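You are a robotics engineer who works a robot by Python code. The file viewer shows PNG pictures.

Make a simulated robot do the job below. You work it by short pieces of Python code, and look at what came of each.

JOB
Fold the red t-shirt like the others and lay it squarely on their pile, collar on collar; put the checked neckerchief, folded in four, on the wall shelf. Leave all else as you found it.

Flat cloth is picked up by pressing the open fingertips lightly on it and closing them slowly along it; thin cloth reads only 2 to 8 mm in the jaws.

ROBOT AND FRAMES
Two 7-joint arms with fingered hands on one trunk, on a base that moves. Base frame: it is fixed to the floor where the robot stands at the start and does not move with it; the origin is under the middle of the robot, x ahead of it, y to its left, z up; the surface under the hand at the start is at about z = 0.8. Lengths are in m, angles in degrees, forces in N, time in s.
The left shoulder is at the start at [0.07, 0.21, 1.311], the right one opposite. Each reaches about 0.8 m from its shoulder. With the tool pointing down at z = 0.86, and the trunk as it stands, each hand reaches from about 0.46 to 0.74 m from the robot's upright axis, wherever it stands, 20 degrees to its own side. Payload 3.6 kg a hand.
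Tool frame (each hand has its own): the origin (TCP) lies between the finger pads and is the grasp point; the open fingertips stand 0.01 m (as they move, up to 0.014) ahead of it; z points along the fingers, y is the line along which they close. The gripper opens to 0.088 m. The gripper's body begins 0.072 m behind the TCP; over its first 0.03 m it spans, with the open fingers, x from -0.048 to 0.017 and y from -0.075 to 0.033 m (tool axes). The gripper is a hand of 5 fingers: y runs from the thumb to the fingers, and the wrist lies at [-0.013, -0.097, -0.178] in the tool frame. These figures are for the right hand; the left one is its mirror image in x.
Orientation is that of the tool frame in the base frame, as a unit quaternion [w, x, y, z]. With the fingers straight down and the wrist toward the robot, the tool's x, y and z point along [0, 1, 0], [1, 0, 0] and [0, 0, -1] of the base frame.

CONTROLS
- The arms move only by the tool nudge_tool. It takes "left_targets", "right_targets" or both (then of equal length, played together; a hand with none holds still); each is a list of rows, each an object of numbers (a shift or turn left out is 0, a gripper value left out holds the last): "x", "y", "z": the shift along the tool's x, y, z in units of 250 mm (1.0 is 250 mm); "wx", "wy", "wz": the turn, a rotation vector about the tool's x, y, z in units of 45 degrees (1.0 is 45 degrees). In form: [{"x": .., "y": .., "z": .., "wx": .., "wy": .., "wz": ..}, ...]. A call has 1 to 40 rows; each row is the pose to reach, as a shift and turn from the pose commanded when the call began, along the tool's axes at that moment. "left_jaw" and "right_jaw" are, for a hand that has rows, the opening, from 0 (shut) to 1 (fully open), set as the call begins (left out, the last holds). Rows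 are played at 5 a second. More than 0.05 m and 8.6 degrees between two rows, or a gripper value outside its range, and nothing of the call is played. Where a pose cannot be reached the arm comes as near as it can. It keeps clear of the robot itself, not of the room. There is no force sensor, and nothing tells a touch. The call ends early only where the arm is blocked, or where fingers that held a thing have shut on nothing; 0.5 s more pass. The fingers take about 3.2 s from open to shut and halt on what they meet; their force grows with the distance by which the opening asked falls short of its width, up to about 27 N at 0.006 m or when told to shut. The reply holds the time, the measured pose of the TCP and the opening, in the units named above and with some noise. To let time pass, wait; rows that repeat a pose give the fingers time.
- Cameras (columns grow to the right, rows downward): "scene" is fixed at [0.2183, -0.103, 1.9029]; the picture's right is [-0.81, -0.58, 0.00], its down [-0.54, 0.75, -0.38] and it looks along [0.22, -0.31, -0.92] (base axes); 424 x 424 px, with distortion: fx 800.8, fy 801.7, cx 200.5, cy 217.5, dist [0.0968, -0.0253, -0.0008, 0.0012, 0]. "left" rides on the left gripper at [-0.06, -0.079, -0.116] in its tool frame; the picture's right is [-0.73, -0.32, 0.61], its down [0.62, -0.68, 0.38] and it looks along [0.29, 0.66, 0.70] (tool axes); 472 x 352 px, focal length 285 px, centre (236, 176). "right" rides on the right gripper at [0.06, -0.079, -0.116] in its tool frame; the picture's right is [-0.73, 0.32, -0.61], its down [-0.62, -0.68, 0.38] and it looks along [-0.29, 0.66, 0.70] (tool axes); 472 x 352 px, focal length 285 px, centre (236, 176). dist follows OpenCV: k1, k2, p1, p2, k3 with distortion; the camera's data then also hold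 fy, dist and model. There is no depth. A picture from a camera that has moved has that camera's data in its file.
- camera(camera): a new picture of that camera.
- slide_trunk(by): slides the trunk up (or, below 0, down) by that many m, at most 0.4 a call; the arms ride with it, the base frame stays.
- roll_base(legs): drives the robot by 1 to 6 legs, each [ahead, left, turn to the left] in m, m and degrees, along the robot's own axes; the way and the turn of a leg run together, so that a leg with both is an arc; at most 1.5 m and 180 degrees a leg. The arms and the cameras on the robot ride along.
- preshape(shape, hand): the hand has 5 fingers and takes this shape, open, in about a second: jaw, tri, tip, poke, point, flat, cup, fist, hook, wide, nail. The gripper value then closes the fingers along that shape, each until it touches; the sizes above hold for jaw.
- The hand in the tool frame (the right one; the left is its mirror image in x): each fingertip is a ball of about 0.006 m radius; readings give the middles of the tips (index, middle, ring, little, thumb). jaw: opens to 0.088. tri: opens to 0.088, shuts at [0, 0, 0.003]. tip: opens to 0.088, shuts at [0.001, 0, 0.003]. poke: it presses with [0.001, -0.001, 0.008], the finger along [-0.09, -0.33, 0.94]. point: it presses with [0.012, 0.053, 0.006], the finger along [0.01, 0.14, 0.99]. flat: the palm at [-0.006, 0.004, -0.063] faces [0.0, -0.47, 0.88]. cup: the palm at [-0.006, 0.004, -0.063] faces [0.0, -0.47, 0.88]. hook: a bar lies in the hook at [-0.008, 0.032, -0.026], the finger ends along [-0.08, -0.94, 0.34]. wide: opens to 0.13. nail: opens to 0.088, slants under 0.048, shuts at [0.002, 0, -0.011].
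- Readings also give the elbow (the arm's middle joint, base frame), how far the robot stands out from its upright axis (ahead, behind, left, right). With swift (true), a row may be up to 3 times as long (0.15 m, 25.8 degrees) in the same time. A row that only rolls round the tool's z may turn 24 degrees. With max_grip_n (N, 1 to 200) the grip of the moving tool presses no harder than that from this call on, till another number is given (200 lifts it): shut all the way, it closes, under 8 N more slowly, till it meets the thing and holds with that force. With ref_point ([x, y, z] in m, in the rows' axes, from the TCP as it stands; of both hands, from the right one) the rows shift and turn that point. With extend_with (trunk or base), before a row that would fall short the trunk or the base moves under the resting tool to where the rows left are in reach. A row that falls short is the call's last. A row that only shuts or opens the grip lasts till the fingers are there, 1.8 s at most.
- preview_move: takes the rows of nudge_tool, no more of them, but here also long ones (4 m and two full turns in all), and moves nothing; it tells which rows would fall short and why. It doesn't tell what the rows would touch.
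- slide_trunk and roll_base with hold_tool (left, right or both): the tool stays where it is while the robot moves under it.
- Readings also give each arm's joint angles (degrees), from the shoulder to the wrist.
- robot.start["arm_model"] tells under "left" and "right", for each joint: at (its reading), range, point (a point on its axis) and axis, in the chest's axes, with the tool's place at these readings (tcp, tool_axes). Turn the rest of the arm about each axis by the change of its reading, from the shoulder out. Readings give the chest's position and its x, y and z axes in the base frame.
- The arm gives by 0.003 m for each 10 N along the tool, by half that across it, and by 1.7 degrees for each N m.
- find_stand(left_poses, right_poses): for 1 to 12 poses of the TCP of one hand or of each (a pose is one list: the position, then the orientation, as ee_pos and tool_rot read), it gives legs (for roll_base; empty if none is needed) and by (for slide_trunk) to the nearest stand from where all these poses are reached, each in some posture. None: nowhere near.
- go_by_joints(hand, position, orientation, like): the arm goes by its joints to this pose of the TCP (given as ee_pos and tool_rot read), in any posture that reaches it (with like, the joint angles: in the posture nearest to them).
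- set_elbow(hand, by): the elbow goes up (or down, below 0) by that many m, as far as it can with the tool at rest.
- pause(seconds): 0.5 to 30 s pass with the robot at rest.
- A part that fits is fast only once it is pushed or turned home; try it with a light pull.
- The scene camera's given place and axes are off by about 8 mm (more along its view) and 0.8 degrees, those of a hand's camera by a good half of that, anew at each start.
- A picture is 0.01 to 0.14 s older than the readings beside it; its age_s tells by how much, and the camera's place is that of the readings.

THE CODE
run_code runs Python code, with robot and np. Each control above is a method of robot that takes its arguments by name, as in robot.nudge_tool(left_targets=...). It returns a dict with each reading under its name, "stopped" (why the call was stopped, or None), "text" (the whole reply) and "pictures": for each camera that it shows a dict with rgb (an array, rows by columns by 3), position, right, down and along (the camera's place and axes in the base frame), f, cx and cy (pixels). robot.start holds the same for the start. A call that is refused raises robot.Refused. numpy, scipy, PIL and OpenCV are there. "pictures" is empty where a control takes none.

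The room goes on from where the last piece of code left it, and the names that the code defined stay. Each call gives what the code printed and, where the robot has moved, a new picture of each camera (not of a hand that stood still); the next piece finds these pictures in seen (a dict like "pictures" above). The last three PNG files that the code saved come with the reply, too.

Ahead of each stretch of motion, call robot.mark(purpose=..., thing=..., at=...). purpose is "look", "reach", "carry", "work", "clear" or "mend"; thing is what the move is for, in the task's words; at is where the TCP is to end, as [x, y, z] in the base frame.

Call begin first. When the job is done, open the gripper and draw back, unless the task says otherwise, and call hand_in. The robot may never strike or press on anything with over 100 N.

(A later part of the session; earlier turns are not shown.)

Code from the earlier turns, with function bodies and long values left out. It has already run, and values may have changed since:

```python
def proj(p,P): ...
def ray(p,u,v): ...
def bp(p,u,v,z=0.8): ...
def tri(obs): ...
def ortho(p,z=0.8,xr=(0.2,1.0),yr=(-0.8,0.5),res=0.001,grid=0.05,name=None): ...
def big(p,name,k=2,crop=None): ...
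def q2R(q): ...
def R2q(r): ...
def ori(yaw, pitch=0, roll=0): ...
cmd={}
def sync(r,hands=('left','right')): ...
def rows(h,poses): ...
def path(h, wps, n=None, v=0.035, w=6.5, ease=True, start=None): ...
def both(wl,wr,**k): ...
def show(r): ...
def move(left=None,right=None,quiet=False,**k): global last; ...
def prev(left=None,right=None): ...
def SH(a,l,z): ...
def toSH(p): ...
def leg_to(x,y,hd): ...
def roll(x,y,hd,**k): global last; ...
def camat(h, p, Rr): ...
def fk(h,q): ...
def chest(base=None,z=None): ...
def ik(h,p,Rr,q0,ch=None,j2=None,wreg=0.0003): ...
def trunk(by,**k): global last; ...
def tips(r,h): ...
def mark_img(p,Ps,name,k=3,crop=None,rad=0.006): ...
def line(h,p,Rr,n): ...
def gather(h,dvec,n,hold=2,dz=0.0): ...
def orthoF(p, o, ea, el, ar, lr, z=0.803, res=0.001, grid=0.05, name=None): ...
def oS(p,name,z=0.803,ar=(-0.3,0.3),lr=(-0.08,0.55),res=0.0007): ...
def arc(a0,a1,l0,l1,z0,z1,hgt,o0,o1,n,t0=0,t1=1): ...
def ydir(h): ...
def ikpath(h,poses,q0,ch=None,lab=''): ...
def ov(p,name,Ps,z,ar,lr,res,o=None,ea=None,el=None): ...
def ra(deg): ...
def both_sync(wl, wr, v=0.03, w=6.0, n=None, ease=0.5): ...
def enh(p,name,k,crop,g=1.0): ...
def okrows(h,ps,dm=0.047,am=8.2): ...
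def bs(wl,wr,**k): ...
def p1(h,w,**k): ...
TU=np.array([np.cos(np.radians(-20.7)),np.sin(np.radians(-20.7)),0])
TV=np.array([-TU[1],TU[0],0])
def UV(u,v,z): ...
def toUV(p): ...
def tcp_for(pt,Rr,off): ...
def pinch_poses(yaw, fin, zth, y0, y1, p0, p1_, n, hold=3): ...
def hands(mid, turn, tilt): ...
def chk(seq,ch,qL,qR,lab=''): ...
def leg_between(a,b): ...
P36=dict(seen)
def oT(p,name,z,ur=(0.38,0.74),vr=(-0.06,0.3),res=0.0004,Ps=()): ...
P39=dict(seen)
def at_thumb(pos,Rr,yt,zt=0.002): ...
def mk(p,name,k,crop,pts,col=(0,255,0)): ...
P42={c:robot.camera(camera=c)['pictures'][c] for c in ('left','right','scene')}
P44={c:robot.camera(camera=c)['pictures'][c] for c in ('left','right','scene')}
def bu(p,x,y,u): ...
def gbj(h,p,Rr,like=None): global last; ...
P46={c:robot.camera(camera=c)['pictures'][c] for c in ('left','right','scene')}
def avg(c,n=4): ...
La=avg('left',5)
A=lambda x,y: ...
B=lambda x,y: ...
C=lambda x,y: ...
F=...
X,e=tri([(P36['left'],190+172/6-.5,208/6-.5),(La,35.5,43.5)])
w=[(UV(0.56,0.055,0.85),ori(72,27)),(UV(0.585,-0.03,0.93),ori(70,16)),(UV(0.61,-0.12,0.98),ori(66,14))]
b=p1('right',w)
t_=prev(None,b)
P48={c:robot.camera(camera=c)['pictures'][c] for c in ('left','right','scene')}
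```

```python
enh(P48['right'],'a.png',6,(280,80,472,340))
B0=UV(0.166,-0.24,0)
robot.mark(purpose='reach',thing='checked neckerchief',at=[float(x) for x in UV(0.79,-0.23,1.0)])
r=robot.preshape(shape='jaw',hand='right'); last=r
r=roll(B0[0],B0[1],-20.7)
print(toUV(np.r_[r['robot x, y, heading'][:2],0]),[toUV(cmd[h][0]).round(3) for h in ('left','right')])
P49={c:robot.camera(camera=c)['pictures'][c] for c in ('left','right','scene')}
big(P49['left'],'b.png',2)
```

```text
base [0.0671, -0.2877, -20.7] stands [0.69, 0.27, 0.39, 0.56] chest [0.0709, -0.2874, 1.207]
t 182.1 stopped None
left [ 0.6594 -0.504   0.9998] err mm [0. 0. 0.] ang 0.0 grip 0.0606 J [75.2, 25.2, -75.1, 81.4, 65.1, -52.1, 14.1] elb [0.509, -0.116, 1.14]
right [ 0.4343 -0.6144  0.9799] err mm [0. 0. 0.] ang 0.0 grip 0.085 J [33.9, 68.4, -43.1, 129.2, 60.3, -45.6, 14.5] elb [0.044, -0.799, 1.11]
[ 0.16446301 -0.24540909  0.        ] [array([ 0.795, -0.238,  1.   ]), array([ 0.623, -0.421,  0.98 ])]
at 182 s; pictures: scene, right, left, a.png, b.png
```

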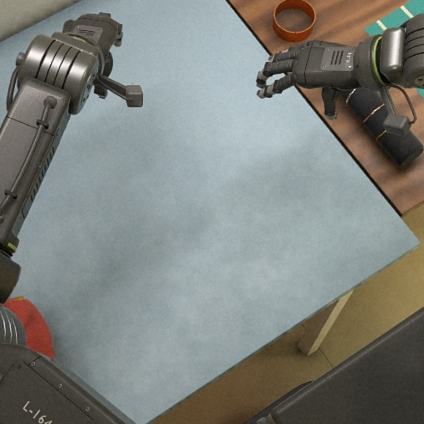

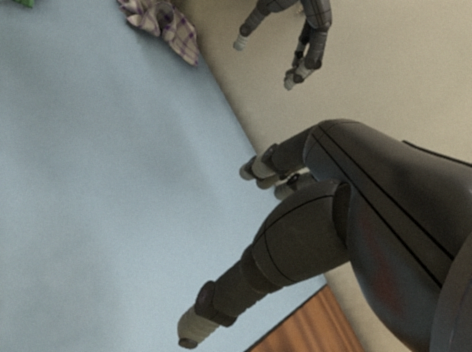

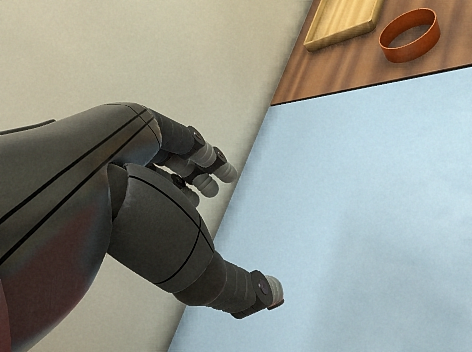

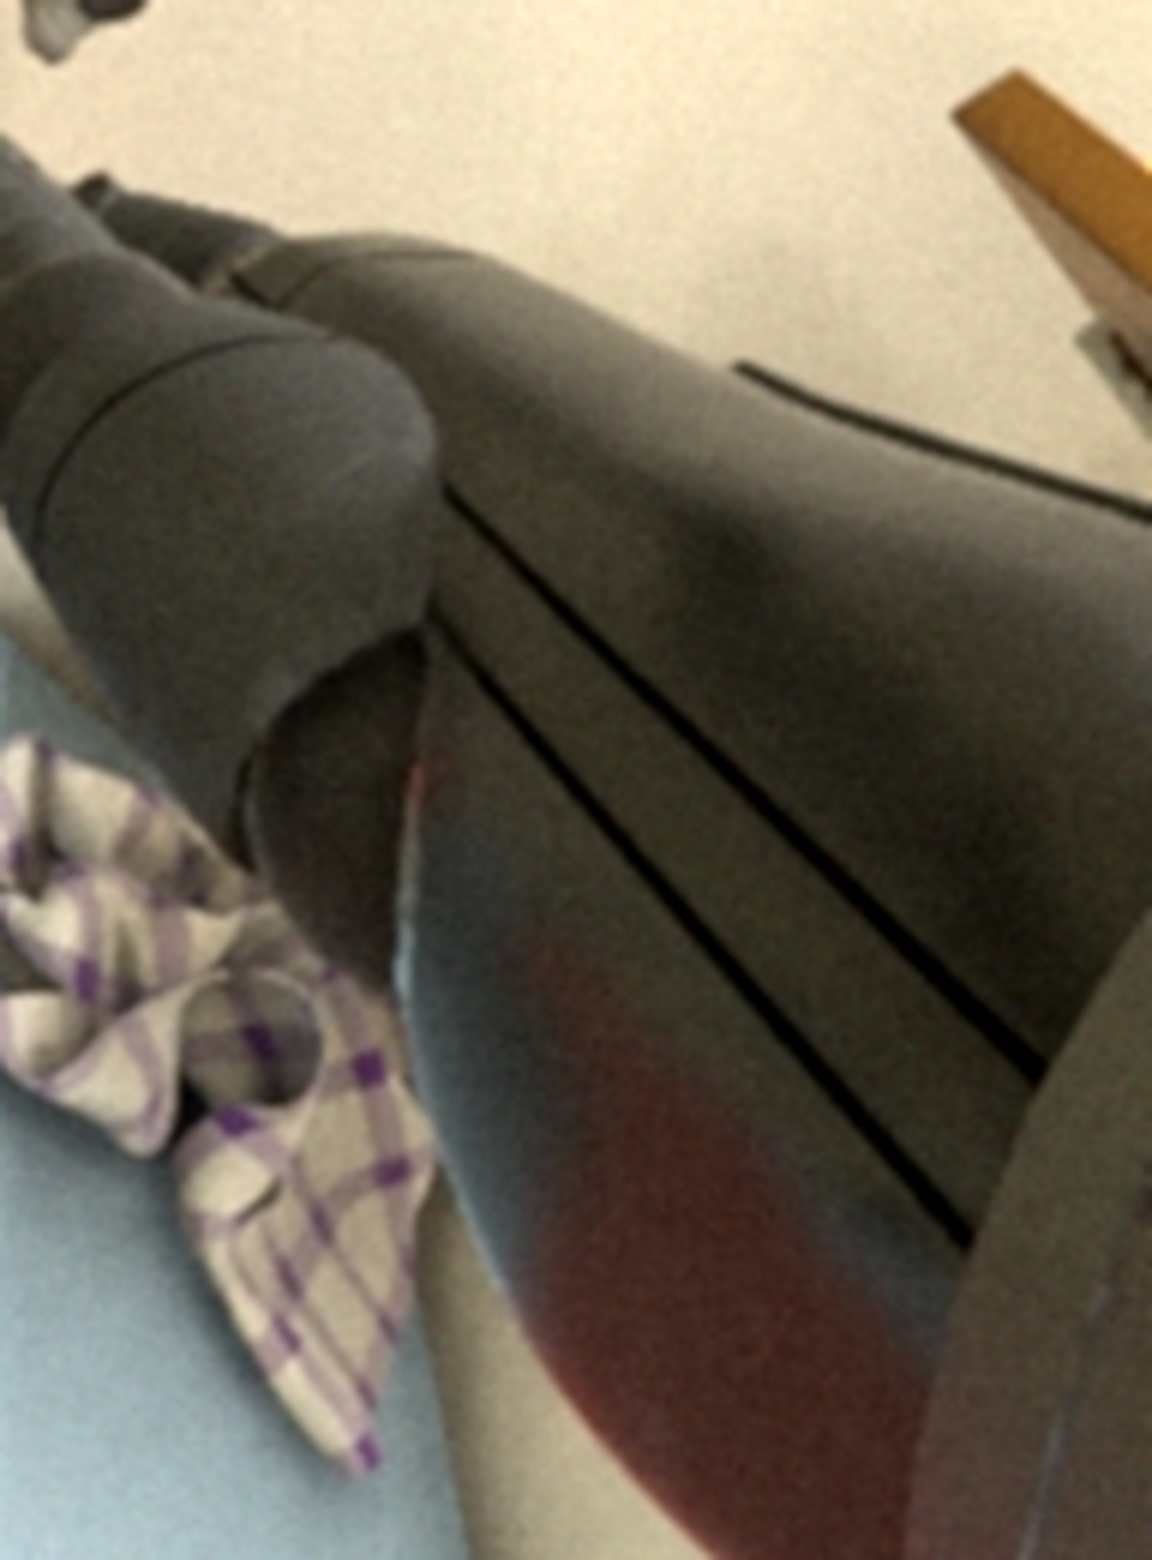

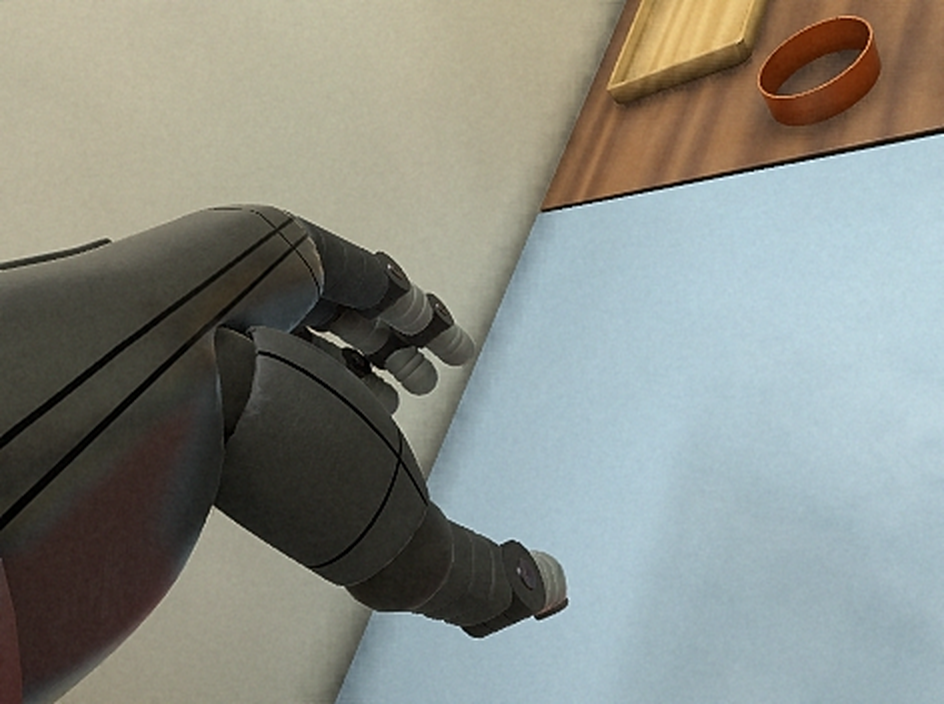

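```python
Rg=ori(-25,10)
w=[(UV(0.79,-0.03,0.95),ori(-42,9)),(UV(0.805,0.10,0.885),Rg)]
a=p1('left',w); t_=prev(a,None); print(len(a),t_[:300])
ikpath('left',a[::2]+a[-1:]+[(UV(0.845,0.105,0.812),ori(-25,8))],np.array(last['left_joint angles']))
```

```text
13 every row is in reach
left fingertips at the last pose, as now bent (base frame): [[0.819, -0.212, 0.887], [0.826, -0.198, 0.888], [0.832, -0.185, 0.891], [0.836, -0.173, 0.902], [0.756, -0.176, 0.876]]
 left [ 75.  28. -75.  83.  64. -52.  16.] 0.0 elbow(chest) [ 0.34  0.33 -0.07] u 0.51 v 0.09 z 1.14
 left [ 73.  35. -74.  88.  62. -51.  19.] 0.0 elbow(chest) [ 0.33  0.36 -0.07] u 0.49 v 0.12 z 1.13
 left [ 70.  42. -74.  92.  60. -50.  22.] 0.0 elbow(chest) [ 0.3   0.4  -0.08] u 0.47 v 0.16 z 1.13
 left [ 67.  50. -73.  92.  57. -46.  25.] 0.0 elbow(chest) [ 0.27  0.43 -0.08] u 0.44 v 0.19 z 1.13
 left [ 63.  54. -73.  90.  55. -42.  28.] 0.0 elbow(chest) [ 0.25  0.45 -0.08] u 0.42 v 0.20 z 1.12
 left [ 60.  56. -72.  85.  52. -38.  31.] 0.0 elbow(chest) [ 0.24  0.45 -0.09] u 0.41 v 0.21 z 1.12
 left [ 58.  56. -72.  80.  50. -35.  33.] 0.0 elbow(chest) [ 0.24  0.45 -0.1 ] u 0.41 v 0.21 z 1.11
 left [ 58.  56. -72.  80.  50. -35.  33.] 0.0 elbow(chest) [ 0.24  0.45 -0.1 ] u 0.41 v 0.21 z 1.11
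 left [ 57.  41. -73.  52.  64. -26.  12.] 0.0 elbow(chest) [ 0.28  0.39 -0.13] u 0.45 v 0.15 z 1.08
at 182 s; pictures: scene
```

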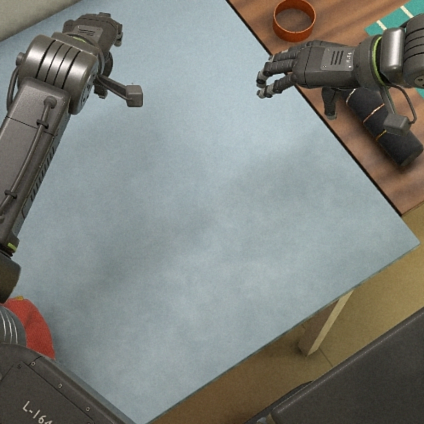

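```python
Rg=ori(-12,8)
w=[(UV(0.815,-0.04,0.945),ori(-32,8)),(UV(0.825,0.095,0.878),Rg)]
a=p1('left',w); t_=prev(a,None); print(len(a),t_[:100]); assert t_.startswith('every')
ikpath('left',a[::2]+a[-1:],np.array(last['left_joint angles']))
robot.mark(purpose='reach',thing='checked neckerchief',at=[float(x) for x in a[-1][0]])
r=move(a,None,left_jaw=0.4)
print(toUV(r['left_elbow']))
Lb=avg('left',4); P50={'left':Lb,'right':avg('right',3)}
enh(Lb,'a.png',4,(160,60,460,330))
```

```text
13 every row is in reach
left fingertips at the last pose, as now bent (base frame): [[0.84, -0.216, 0.
 left [ 75.  27. -75.  82.  63. -52.  17.] 0.0 elbow(chest) [ 0.35  0.33 -0.07] u 0.51 v 0.09 z 1.14
 left [ 73.  32. -75.  86.  58. -52.  24.] 0.0 elbow(chest) [ 0.33  0.35 -0.07] u 0.50 v 0.11 z 1.13
 left [ 70.  38. -74.  88.  53. -52.  31.] 0.0 elbow(chest) [ 0.31  0.38 -0.08] u 0.48 v 0.14 z 1.13
 left [ 67.  44. -73.  87.  48. -51.  38.] 0.0 elbow(chest) [ 0.29  0.41 -0.09] u 0.46 v 0.16 z 1.12
 left [ 64.  47. -72.  84.  44. -50.  43.] 0.0 elbow(chest) [ 0.28  0.42 -0.09] u 0.44 v 0.18 z 1.11
 left [ 61.  49. -72.  80.  41. -47.  47.] 0.0 elbow(chest) [ 0.27  0.43 -0.1 ] u 0.44 v 0.18 z 1.11
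 left [ 59.  49. -72.  75.  39. -45.  50.] 0.0 elbow(chest) [ 0.26  0.43 -0.11] u 0.43 v 0.18 z 1.10
 left [ 59.  49. -72.  75.  39. -45.  50.] 0.0 elbow(chest) [ 0.26  0.43 -0.11] u 0.43 v 0.18 z 1.10
t 185.8 stopped None
left [ 0.8052 -0.2018  0.8776] err mm [-0.1  0.9 -0.4] ang 0.2 grip 0.0354 J [59.2, 49.5, -71.3, 75.2, 39.5, -44.7, 49.3] elb [0.466, 0.018, 1.102]
right [ 0.4345 -0.6135  0.9802] err mm [0.2 0.9 0.3] ang 0.1 grip 0.085 J [34.1, 68.4, -43.0, 129.2, 60.5, -45.7, 14.4] elb [0.045, -0.799, 1.1089]
[0.42955437 0.18155727 1.102     ]
at 186 s; pictures: scene, left, a.png
```

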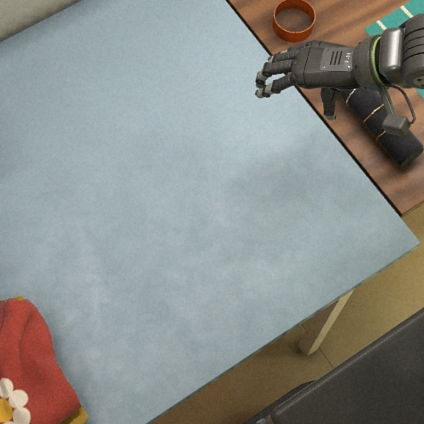

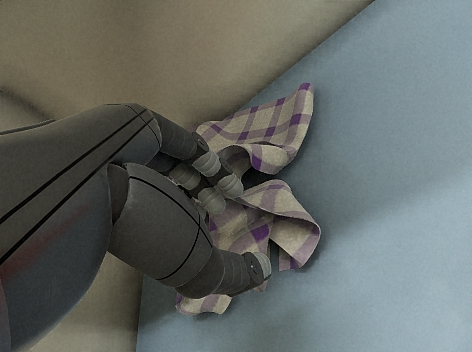

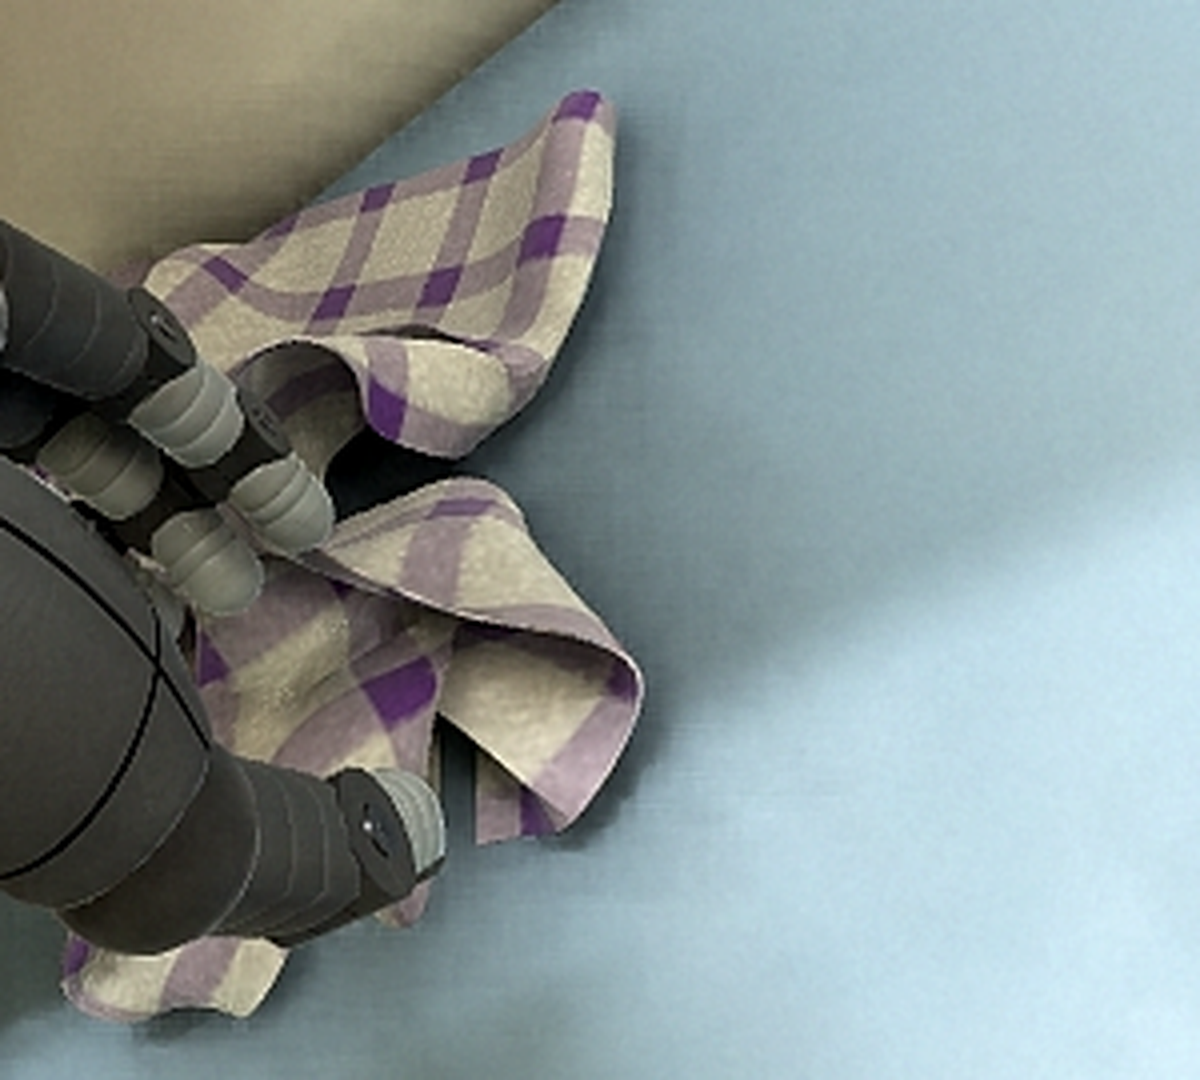

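```python
D=lambda x,y:(Lb,160+x/4-.5,60+y/4-.5)
F=dict(tip=[A(848,832),B(834,295),D(477,844)],sq=[A(908,770),B(915,232),D(538,820)],ridge_out=[A(925,728),B(962,197),D(560,826)],ridge_in=[A(803,683),B(815,118),D(439,712)],loop=[A(993,597),B(1040,15),D(622,683)],sq1=[A(770,650),B(790,78),D(400,692)],lobe=[A(745,935),B(735,393),D(405,925)],tail=[A(885,80),D(585,91)],topsq=[A(762,540),D(465,508)])
for k,o in F.items():
    X,e=tri(o); print(k,toUV(X).round(4),np.round(e,4))
print(toUV(bp(Lb,*D(477,844)[1:],0.803)))
oT(Lb,'a.png',0.812,(0.78,0.94),(0.02,0.18),0.0002)
```

```text
tip [0.8351 0.1219 0.8009] [0.0009 0.0011 0.002 ]
sq [0.8323 0.1068 0.8054] [0.0017 0.0009 0.0024]
ridge_out [0.8254 0.0992 0.814 ] [0.0037 0.0018 0.0023]
ridge_in [0.8516 0.1126 0.8198] [0.0005 0.0012 0.0015]
loop [0.8401 0.0788 0.819 ] [0.0008 0.0015 0.002 ]
sq1 [0.8522 0.1133 0.8292] [0.0008 0.0007 0.0006]
lobe [0.8281 0.1432 0.8009] [0.004  0.0005 0.004 ]
tail [1.0062 0.0356 0.8052] [0.0006 0.0006]
topsq [0.9092 0.1053 0.803 ] [0.0037 0.0037]
[0.83263116 0.1188378  0.803     ]
at 186 s; pictures: a.png
```

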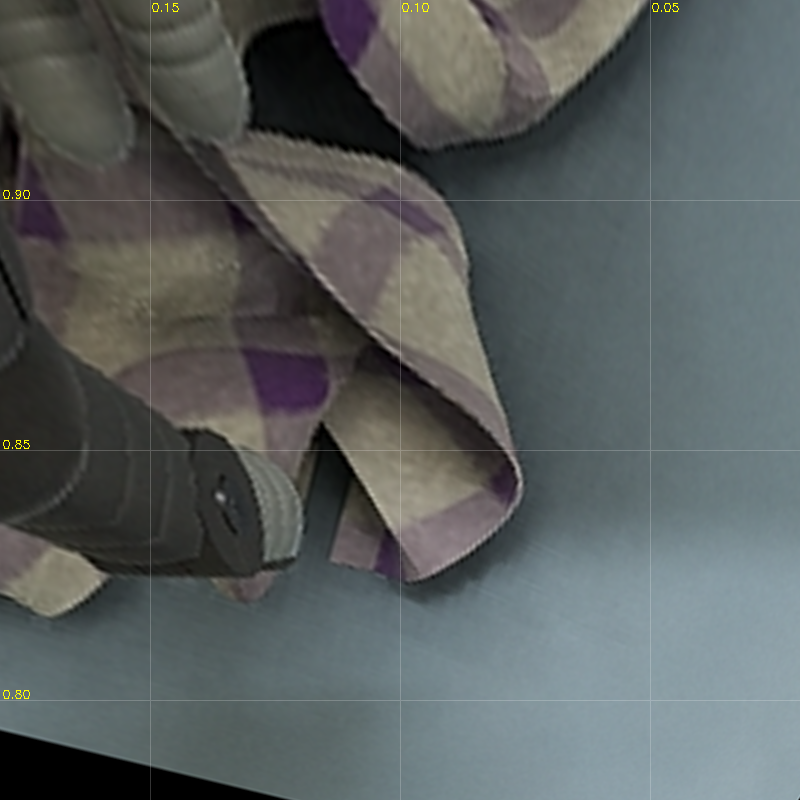

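```python
r=robot.preshape(shape='tip',hand='left'); last=r
print(r['left_fingertips'],r['left_grip_width'])
Rg=ori(-38,3); pg=UV(0.830,0.107,0.8105)
a=p1('left',[(pg+[0,0,0.045],Rg)],n=9); t_=prev(a+[(pg,Rg)],None); print(len(a),t_[:100]); assert t_.startswith('every')
ikpath('left',a[-1:]+[(pg,Rg)],np.array(last['left_joint angles']))
```

```text
[[-0.0001, 0.0477, 0.0024], [0.0079, -0.0027, -0.0376], [0.0212, -0.0069, -0.0437], [0.0297, -0.0074, -0.0472], [0.0002, -0.0492, 0.0015]] 0.081
9 every row is in reach
left fingertips at the last pose, as now bent (base frame): [[0.852, -0.223, 0
 left [ 56.  43. -59.  55.  76. -42. -15.] 0.0 elbow(chest) [ 0.28  0.4  -0.12] u 0.44 v 0.16 z 1.08
 left [ 54.  38. -58.  46.  80. -38. -23.] 0.0 elbow(chest) [ 0.28  0.38 -0.14] u 0.45 v 0.14 z 1.07
at 187 s; pictures: scene, left
```

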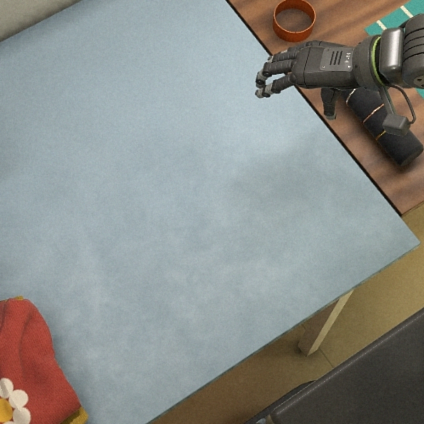

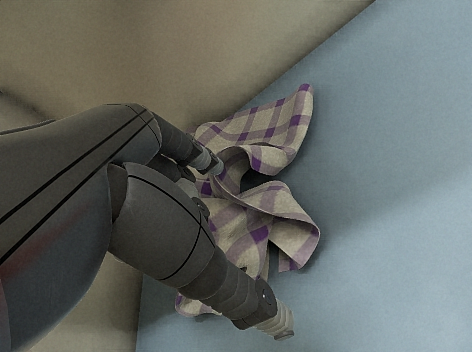

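```python
a=p1('left',[(pg+[0,0,0.035],Rg)],n=10)
robot.mark(purpose='reach',thing='checked neckerchief',at=[float(x) for x in pg])
r=move(a,None,left_jaw=0.31)
print(r['left_fingertips'],[toUV(t).round(3) for t in tips(r,'left')])
Lc=avg('left',3)
T=tips(r,'left')
mk(Lc,'a.png',5,(170,130,400,340),[T[0],T[4],T[0]-[0,0,0.035],T[4]-[0,0,0.035],UV(0.834,0.121,0.802),UV(0.826,0.099,0.814),UV(0.8516,0.1126,0.8198),UV(0.84,0.079,0.819)])
```

```text
t 189.5 stopped None
left [ 0.8142 -0.1937  0.8452] err mm [-0.  -0.4 -0.3] ang 0.2 grip 0.0258 J [61.1, 44.4, -72.5, 53.4, 86.2, -35.9, -16.1] elb [0.476, -0.008, 1.1]
right [ 0.4344 -0.6135  0.9802] err mm [0.1 0.9 0.3] ang 0.1 grip 0.085 J [33.9, 68.4, -43.1, 129.2, 60.3, -45.6, 14.4] elb [0.044, -0.799, 1.11]
[[-0.0002, 0.0194, 0.0031], [0.0068, -0.0034, -0.04], [0.0203, -0.0066, -0.0458], [0.0309, -0.0066, -0.0522], [0.0, -0.0203, 0.0021]] [array([0.849, 0.101, 0.843]), array([0.827, 0.115, 0.885]), array([0.828, 0.129, 0.891]), array([0.83 , 0.139, 0.897]), array([0.811, 0.113, 0.842])]
at 190 s; pictures: scene, left, a.png
```

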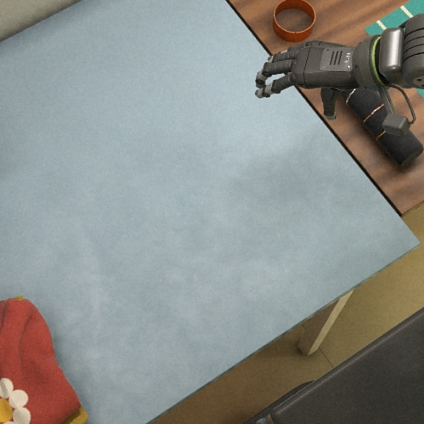

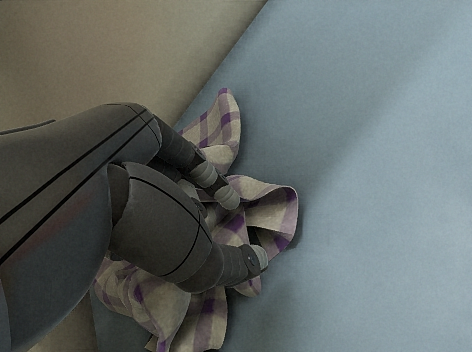

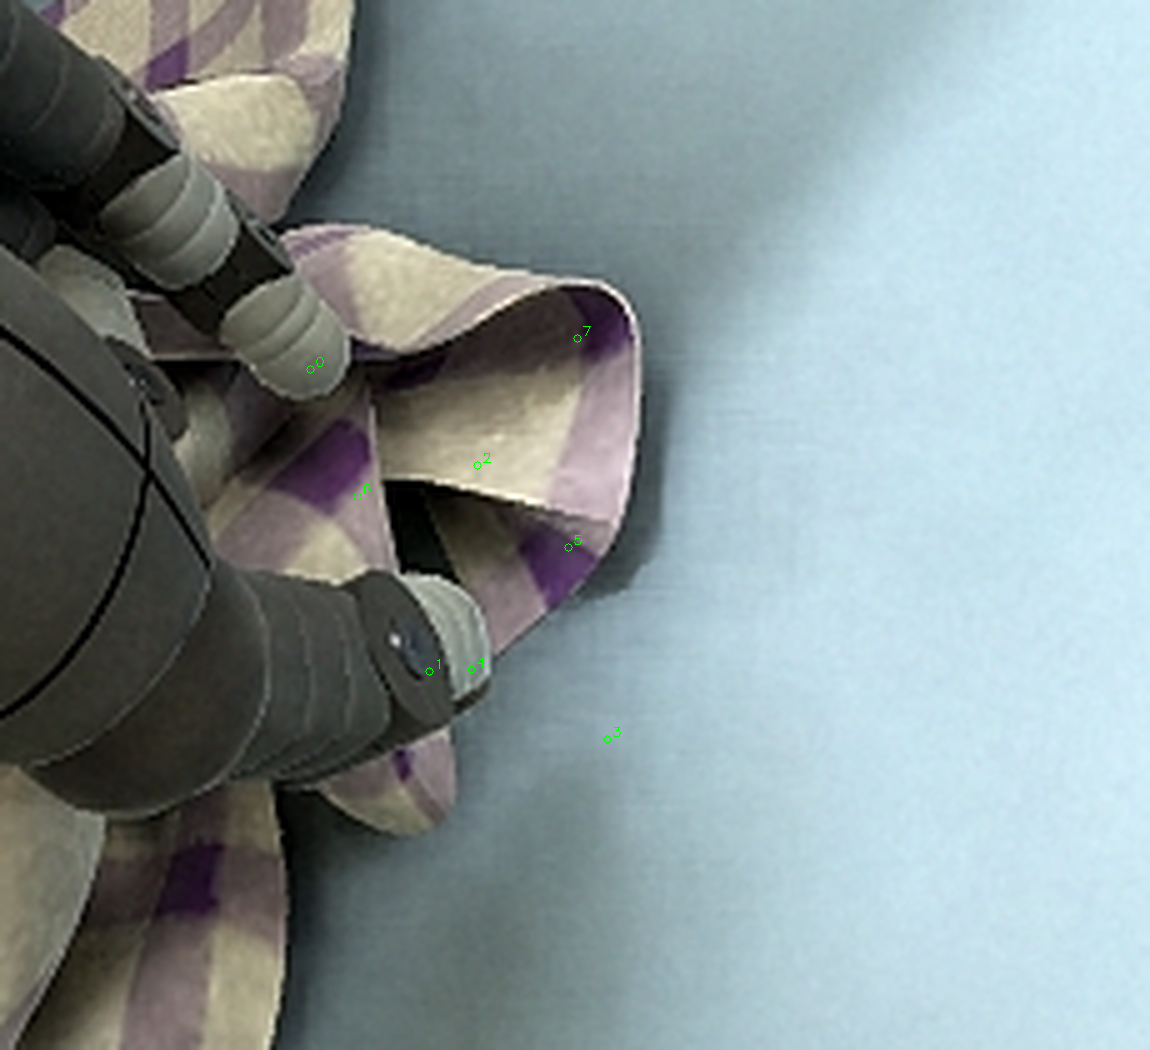

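```python
pg=UV(0.827,0.105,0.8105)
a=p1('left',[(pg+[0,0,0.012],Rg),(pg,Rg)],n=5)
r=move(a,None)
Ld=avg('left',2); mk(Ld,'a.png',4,(170,130,400,340),[])
a=[(pg+ydir('left')*0.002*min(1,(i+1)/5),Rg) for i in range(8)]
r=move(a,None,left_jaw=0.0)
print(r['left_fingertips'])
Le=avg('left',2); mk(Le,'b.png',4,(170,130,400,340),[])
```

```text
t 191.0 stopped None
left [ 0.8109 -0.1942  0.8113] err mm [ 0.2 -0.1  0.8] ang 0.3 grip 0.026 J [57.7, 41.2, -70.8, 48.0, 88.3, -33.1, -21.3] elb [0.474, -0.021, 1.082]
right [ 0.4342 -0.6136  0.9803] err mm [-0.1  0.8  0.4] ang 0.1 grip 0.085 J [33.9, 68.4, -43.1, 129.2, 60.3, -45.6, 14.4] elb [0.044, -0.799, 1.11]
t 194.0 stopped None
left [ 0.8124 -0.1953  0.8103] err mm [ 0.1  0.  -0.2] ang 0.2 grip 0.0 J [57.8, 40.6, -70.6, 47.1, 88.5, -33.1, -21.9] elb [0.475, -0.024, 1.082]
right [ 0.4344 -0.6136  0.9802] err mm [0.1 0.8 0.3] ang 0.1 grip 0.085 J [33.9, 68.4, -43.1, 129.2, 60.3, -45.6, 14.4] elb [0.044, -0.799, 1.11]
[[-0.006, -0.0189, -0.0085], [0.008, 0.0042, -0.0433], [0.0199, -0.0048, -0.0538], [0.0308, -0.0055, -0.0591], [0.005, 0.0138, -0.0024]]
at 194 s; pictures: scene, left, a.png, b.png
```

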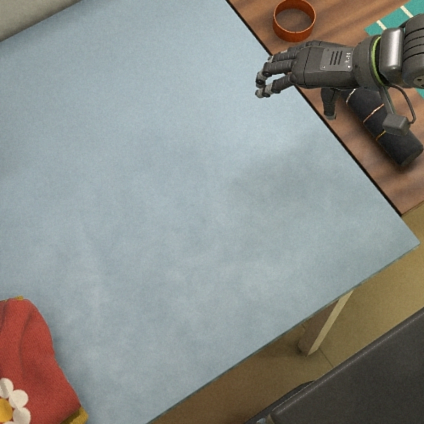

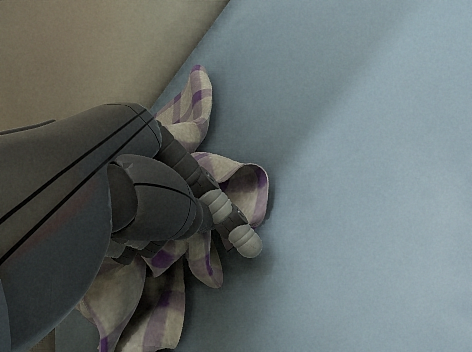

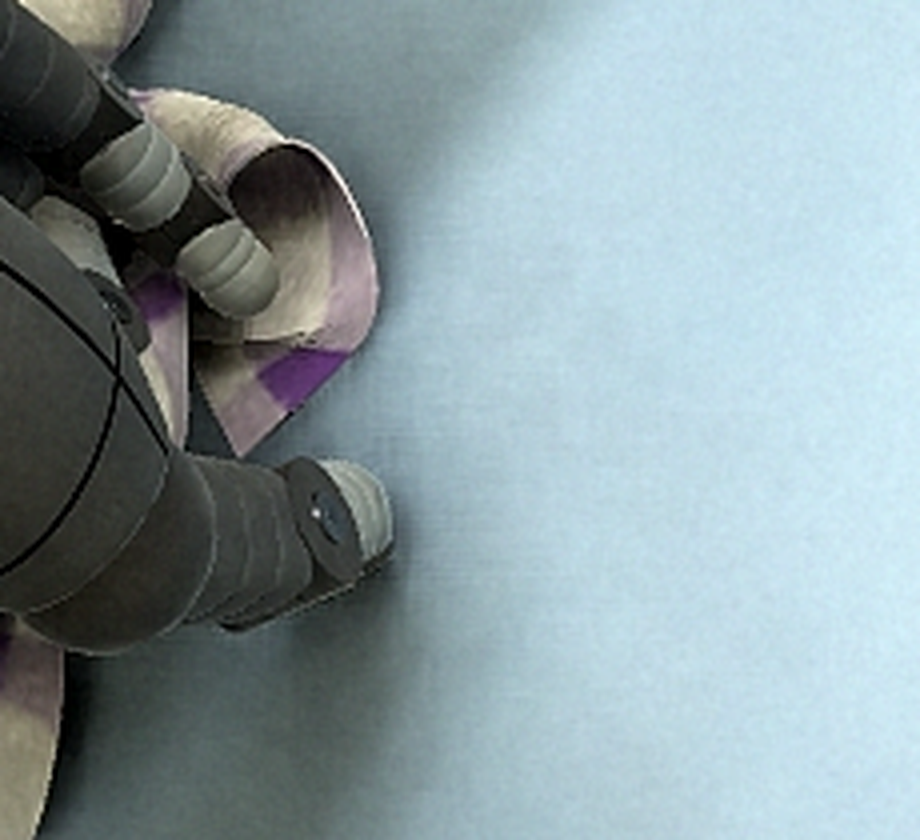

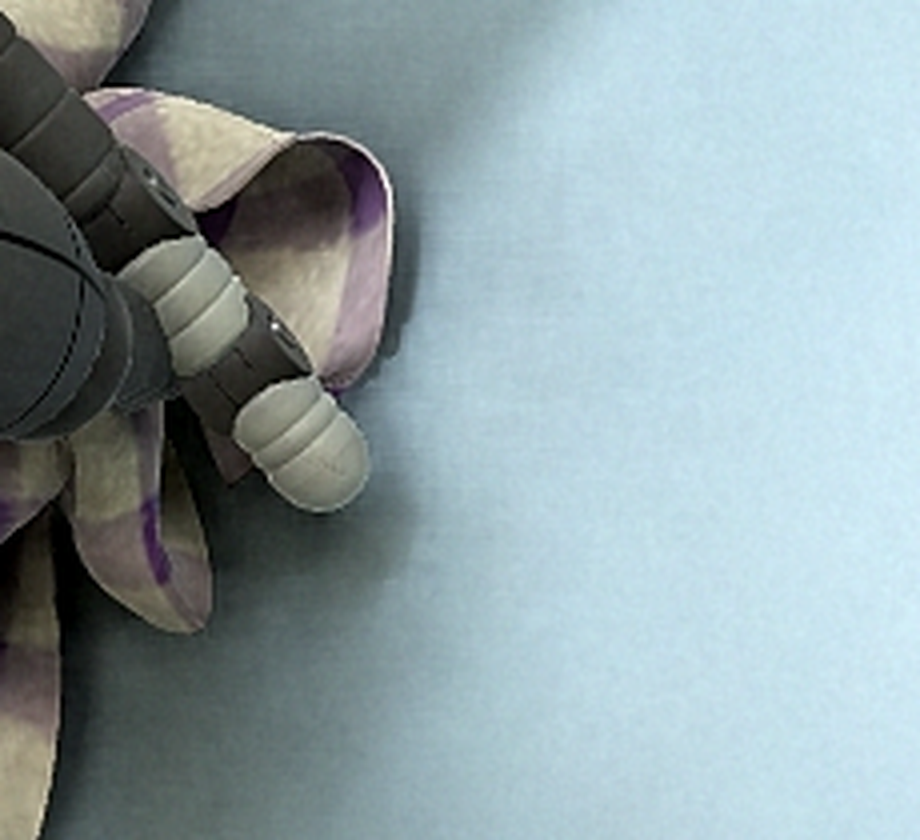

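```python
p_,_=cmd['left']
robot.mark(purpose='mend',thing='checked neckerchief',at=[float(x) for x in p_+[0,0,0.055]])
r=move(p1('left',[(p_+[0,0,0.055],Rg)],n=4),None)
Lf=avg('left',2); mk(Lf,'a.png',4,(170,130,400,340),[])
print(r['left_fingertips'])
```

```text
t 195.7 stopped None
left [ 0.8125 -0.1948  0.8652] err mm [ 0.2  0.5 -0.3] ang 0.2 grip 0.0 J [62.0, 46.4, -71.3, 57.6, 83.0, -38.2, -12.1] elb [0.475, 0.002, 1.107]
right [ 0.4345 -0.6135  0.9802] err mm [0.2 0.9 0.3] ang 0.1 grip 0.085 J [33.9, 68.4, -43.1, 129.2, 60.4, -45.6, 14.4] elb [0.044, -0.799, 1.11]
[[-0.0031, -0.0076, -0.0005], [0.0075, 0.0004, -0.0426], [0.0216, -0.0061, -0.0505], [0.0297, -0.0054, -0.056], [0.0047, 0.0039, 0.0003]]
at 196 s; pictures: scene, left, a.png
```

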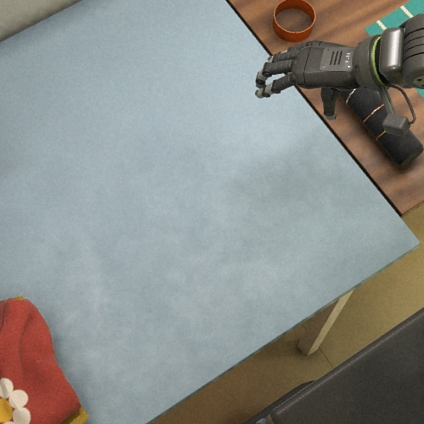

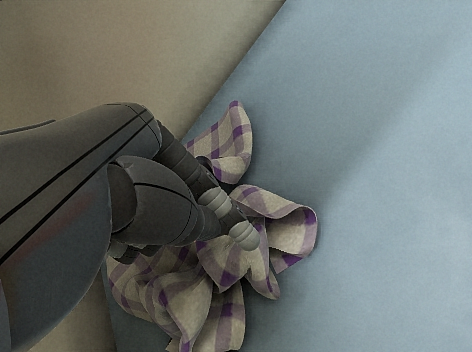

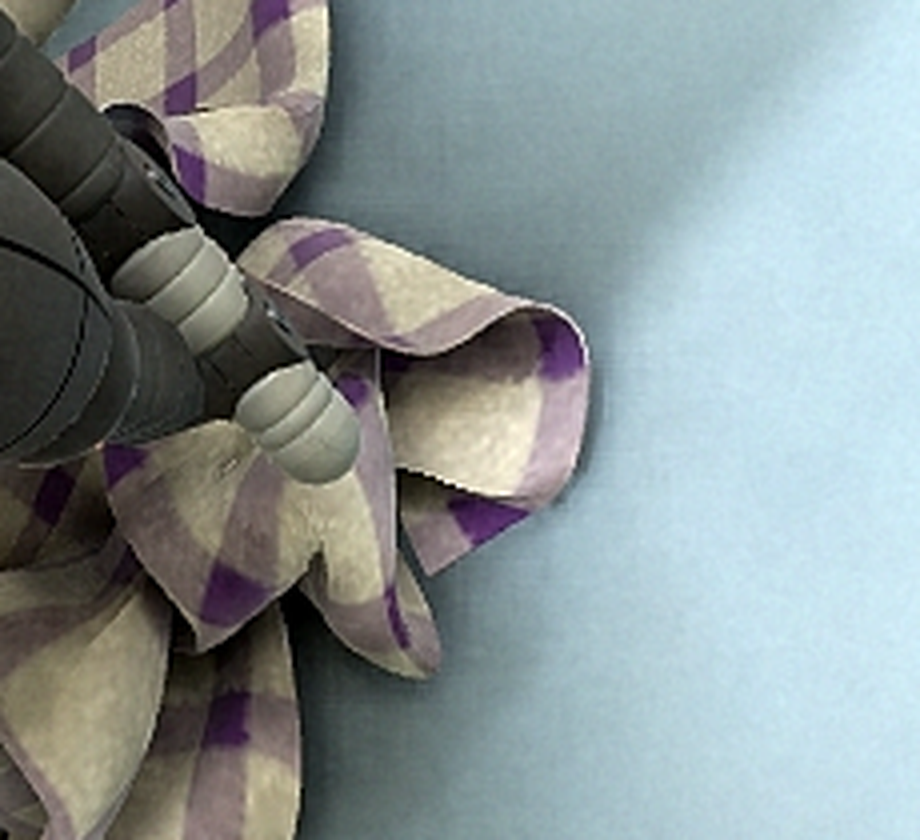

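```python
r=robot.preshape(shape='tri',hand='left'); last=r
print(r['left_fingertips'],r['left_grip_width'])
E=lambda x,y:(Lf,170+x/4-.5,130+y/4-.5)
print('tip',toUV(bp(Lf,*E(430,575)[1:],0.803)).round(4),'ridge out',toUV(bp(Lf,*E(545,505)[1:],0.812)).round(4),'ridge in',toUV(bp(Lf,*E(398,467)[1:],0.818)).round(4),'lobe',toUV(bp(Lf,*E(435,665)[1:],0.805)).round(4),'sq1 edge',toUV(bp(Lf,*E(390,450)[1:],0.825)).round(4))
for yw in (-50,-56,-62):
    Rg=ori(yw,1); pg=UV(0.831,0.103,0.809)
    a=p1('left',[(pg+[0,0,0.04],Rg),(pg,Rg)]); print(yw,prev(a,None)[:150]); ikpath('left',a[-1:],np.array(last['left_joint angles']))
```

```text
[[-0.009, 0.048, 0.0026], [0.0081, 0.044, 0.0026], [0.021, -0.0063, -0.0474], [0.0314, -0.0069, -0.0521], [0.0024, -0.0474, 0.0007]] 0.0748
tip [0.8324 0.1225 0.803 ] ridge out [0.8192 0.0986 0.812 ] ridge in [0.8407 0.1103 0.818 ] lobe [0.8204 0.1312 0.805 ] sq1 edge [0.839  0.1078 0.825 ]
-50 every row is in reach
left fingertips at the last pose, as now bent (base frame): [[0.839, -0.241, 0.808], [0.852, -0.23, 0.806], [0.826, -0.179, 0.85
 left [ 59.  32. -61.  31.  97. -45. -50.] 0.0 elbow(chest) [ 0.31  0.36 -0.13] u 0.48 v 0.12 z 1.08
-56 every row is in reach
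left fingertips at the last pose, as now bent (base frame): [[0.835, -0.243, 0.808], [0.849, -0.235, 0.806], [0.828, -0.18, 0.85
 left [ 63.  26. -56.  14. 100. -51. -68.] 0.0 elbow(chest) [ 0.33  0.32 -0.12] u 0.50 v 0.08 z 1.09
-62 left hand would fall short: row 6 (row 6: the arm is stretched; short by 0.026 m and 0.0 degrees; the last pose is in reach with the trunk moved by -0
 left [ 66.  25. -74.  11. 121. -52. -77.] 0.005 elbow(chest) [ 0.34  0.32 -0.11] u 0.50 v 0.08 z 1.09
at 197 s; pictures: scene, left
```

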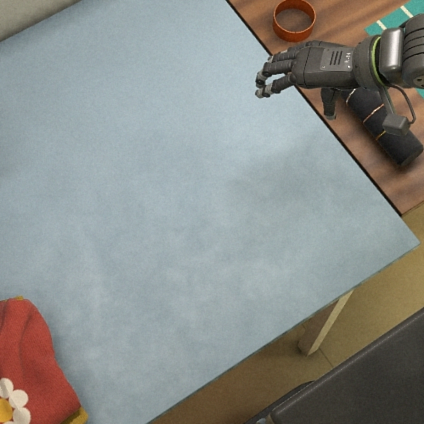

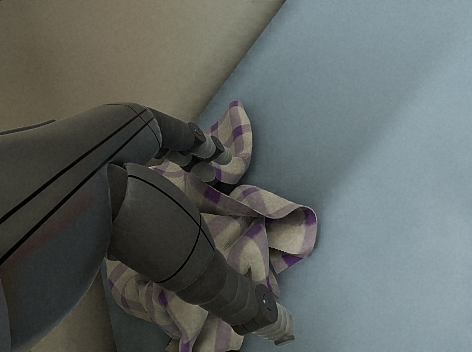

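```python
Rg=ori(-50,1); pg=UV(0.8275,0.101,0.809)
a=p1('left',[(pg+[0,0,0.05],Rg)],n=10)+[(pg+[0,0,z],Rg) for z in (0.04,0.028,0.016,0.007,0.002,0)]
robot.mark(purpose='mend',thing='checked neckerchief',at=[float(x) for x in pg])
r=move(a,None,left_jaw=0.26)
print(r['left_fingertips'],[toUV(t).round(3) for t in tips(r,'left')])
Ld=avg('left',2); mk(Ld,'a.png',5,(170,130,370,320),[])
```

```text
t 200.7 stopped None
left [ 0.8105 -0.1981  0.8104] err mm [ 0.7 -0.1  1.4] ang 0.1 grip 0.0236 J [58.6, 34.5, -62.7, 34.3, 97.3, -43.8, -48.2] elb [0.482, -0.055, 1.08]
right [ 0.4338 -0.6138  0.9803] err mm [-0.5  0.6  0.4] ang 0.1 grip 0.085 J [33.9, 68.3, -43.1, 129.2, 60.3, -45.6, 14.4] elb [0.044, -0.799, 1.11]
[[-0.0068, 0.0178, 0.0032], [0.0076, 0.0168, 0.0035], [0.0214, -0.0065, -0.046], [0.0304, -0.0069, -0.0531], [-0.0007, -0.0178, 0.0015]] [array([0.84 , 0.087, 0.808]), array([0.847, 0.1  , 0.807]), array([0.832, 0.123, 0.856]), array([0.836, 0.132, 0.863]), array([0.812, 0.109, 0.809])]
at 201 s; pictures: scene, left, a.png
```

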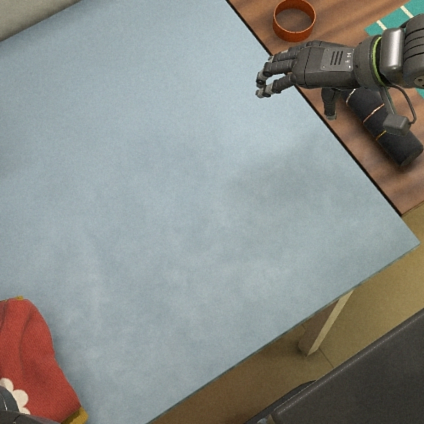

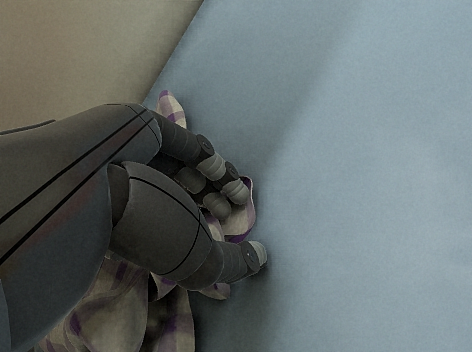

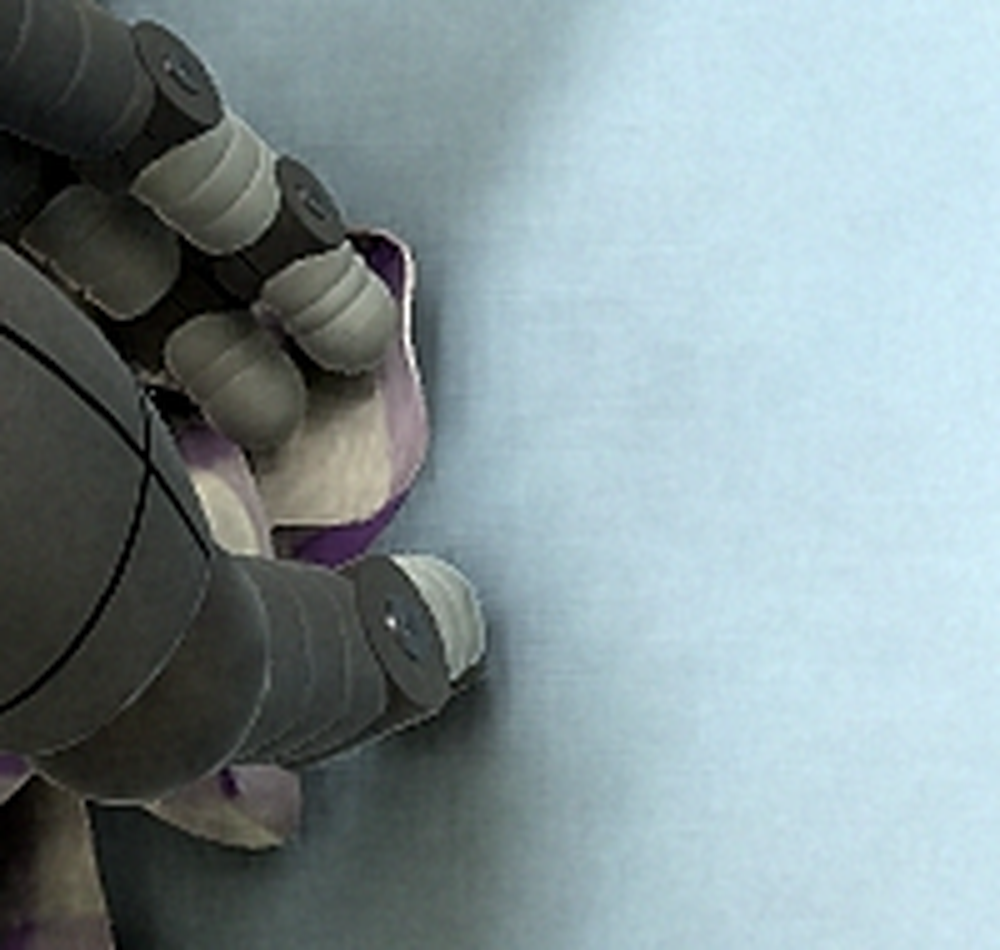

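```python
a=[(pg+ydir('left')*0.003*min(1,(i+1)/4),Rg) for i in range(8)]
r=move(a,None,left_jaw=0.0)
print(r['left_fingertips'])
Le=avg('left',2); mk(Le,'a.png',4,(170,130,400,340),[])
p_,_=cmd['left']
robot.mark(purpose='carry',thing='checked neckerchief',at=[float(x) for x in p_+[0,0,0.04]-0.02*TU-0.025*TV])
r=move(p1('left',[(p_+[0,0,0.012]-0.004*TU-0.004*TV,Rg),(p_+[0,0,0.04]-0.02*TU-0.025*TV,ori(-46,3))],n=5),None)
Lf=avg('left',2); mk(Lf,'b.png',3,(90,80,420,352),[])
```

```text
t 204.1 stopped None
left [ 0.812  -0.2001  0.8107] err mm [0.3 0.2 1.7] ang 0.2 grip 0.0 J [59.1, 33.7, -62.6, 32.9, 97.3, -43.9, -48.7] elb [0.483, -0.06, 1.08]
right [ 0.4339 -0.6138  0.9803] err mm [-0.4  0.6  0.4] ang 0.1 grip 0.085 J [34.0, 68.3, -43.1, 129.1, 60.4, -45.7, 14.4] elb [0.045, -0.799, 1.11]
[[-0.007, -0.0029, 0.0016], [0.0068, -0.002, 0.0026], [0.0207, -0.004, -0.0545], [0.0309, -0.0034, -0.059], [0.0006, 0.0005, 0.002]]
t 205.7 stopped None
left [ 0.7848 -0.2166  0.8486] err mm [ 0.6  0.  -0.4] ang 0.3 grip 0.0 J [60.2, 47.0, -72.8, 61.9, 86.9, -37.4, -18.5] elb [0.471, 0.006, 1.1]
right [ 0.4346 -0.6136  0.9802] err mm [0.3 0.8 0.3] ang 0.1 grip 0.085 J [34.0, 68.4, -43.1, 129.2, 60.5, -45.7, 14.4] elb [0.045, -0.799, 1.109]
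at 206 s; pictures: scene, left, a.png, b.png
```

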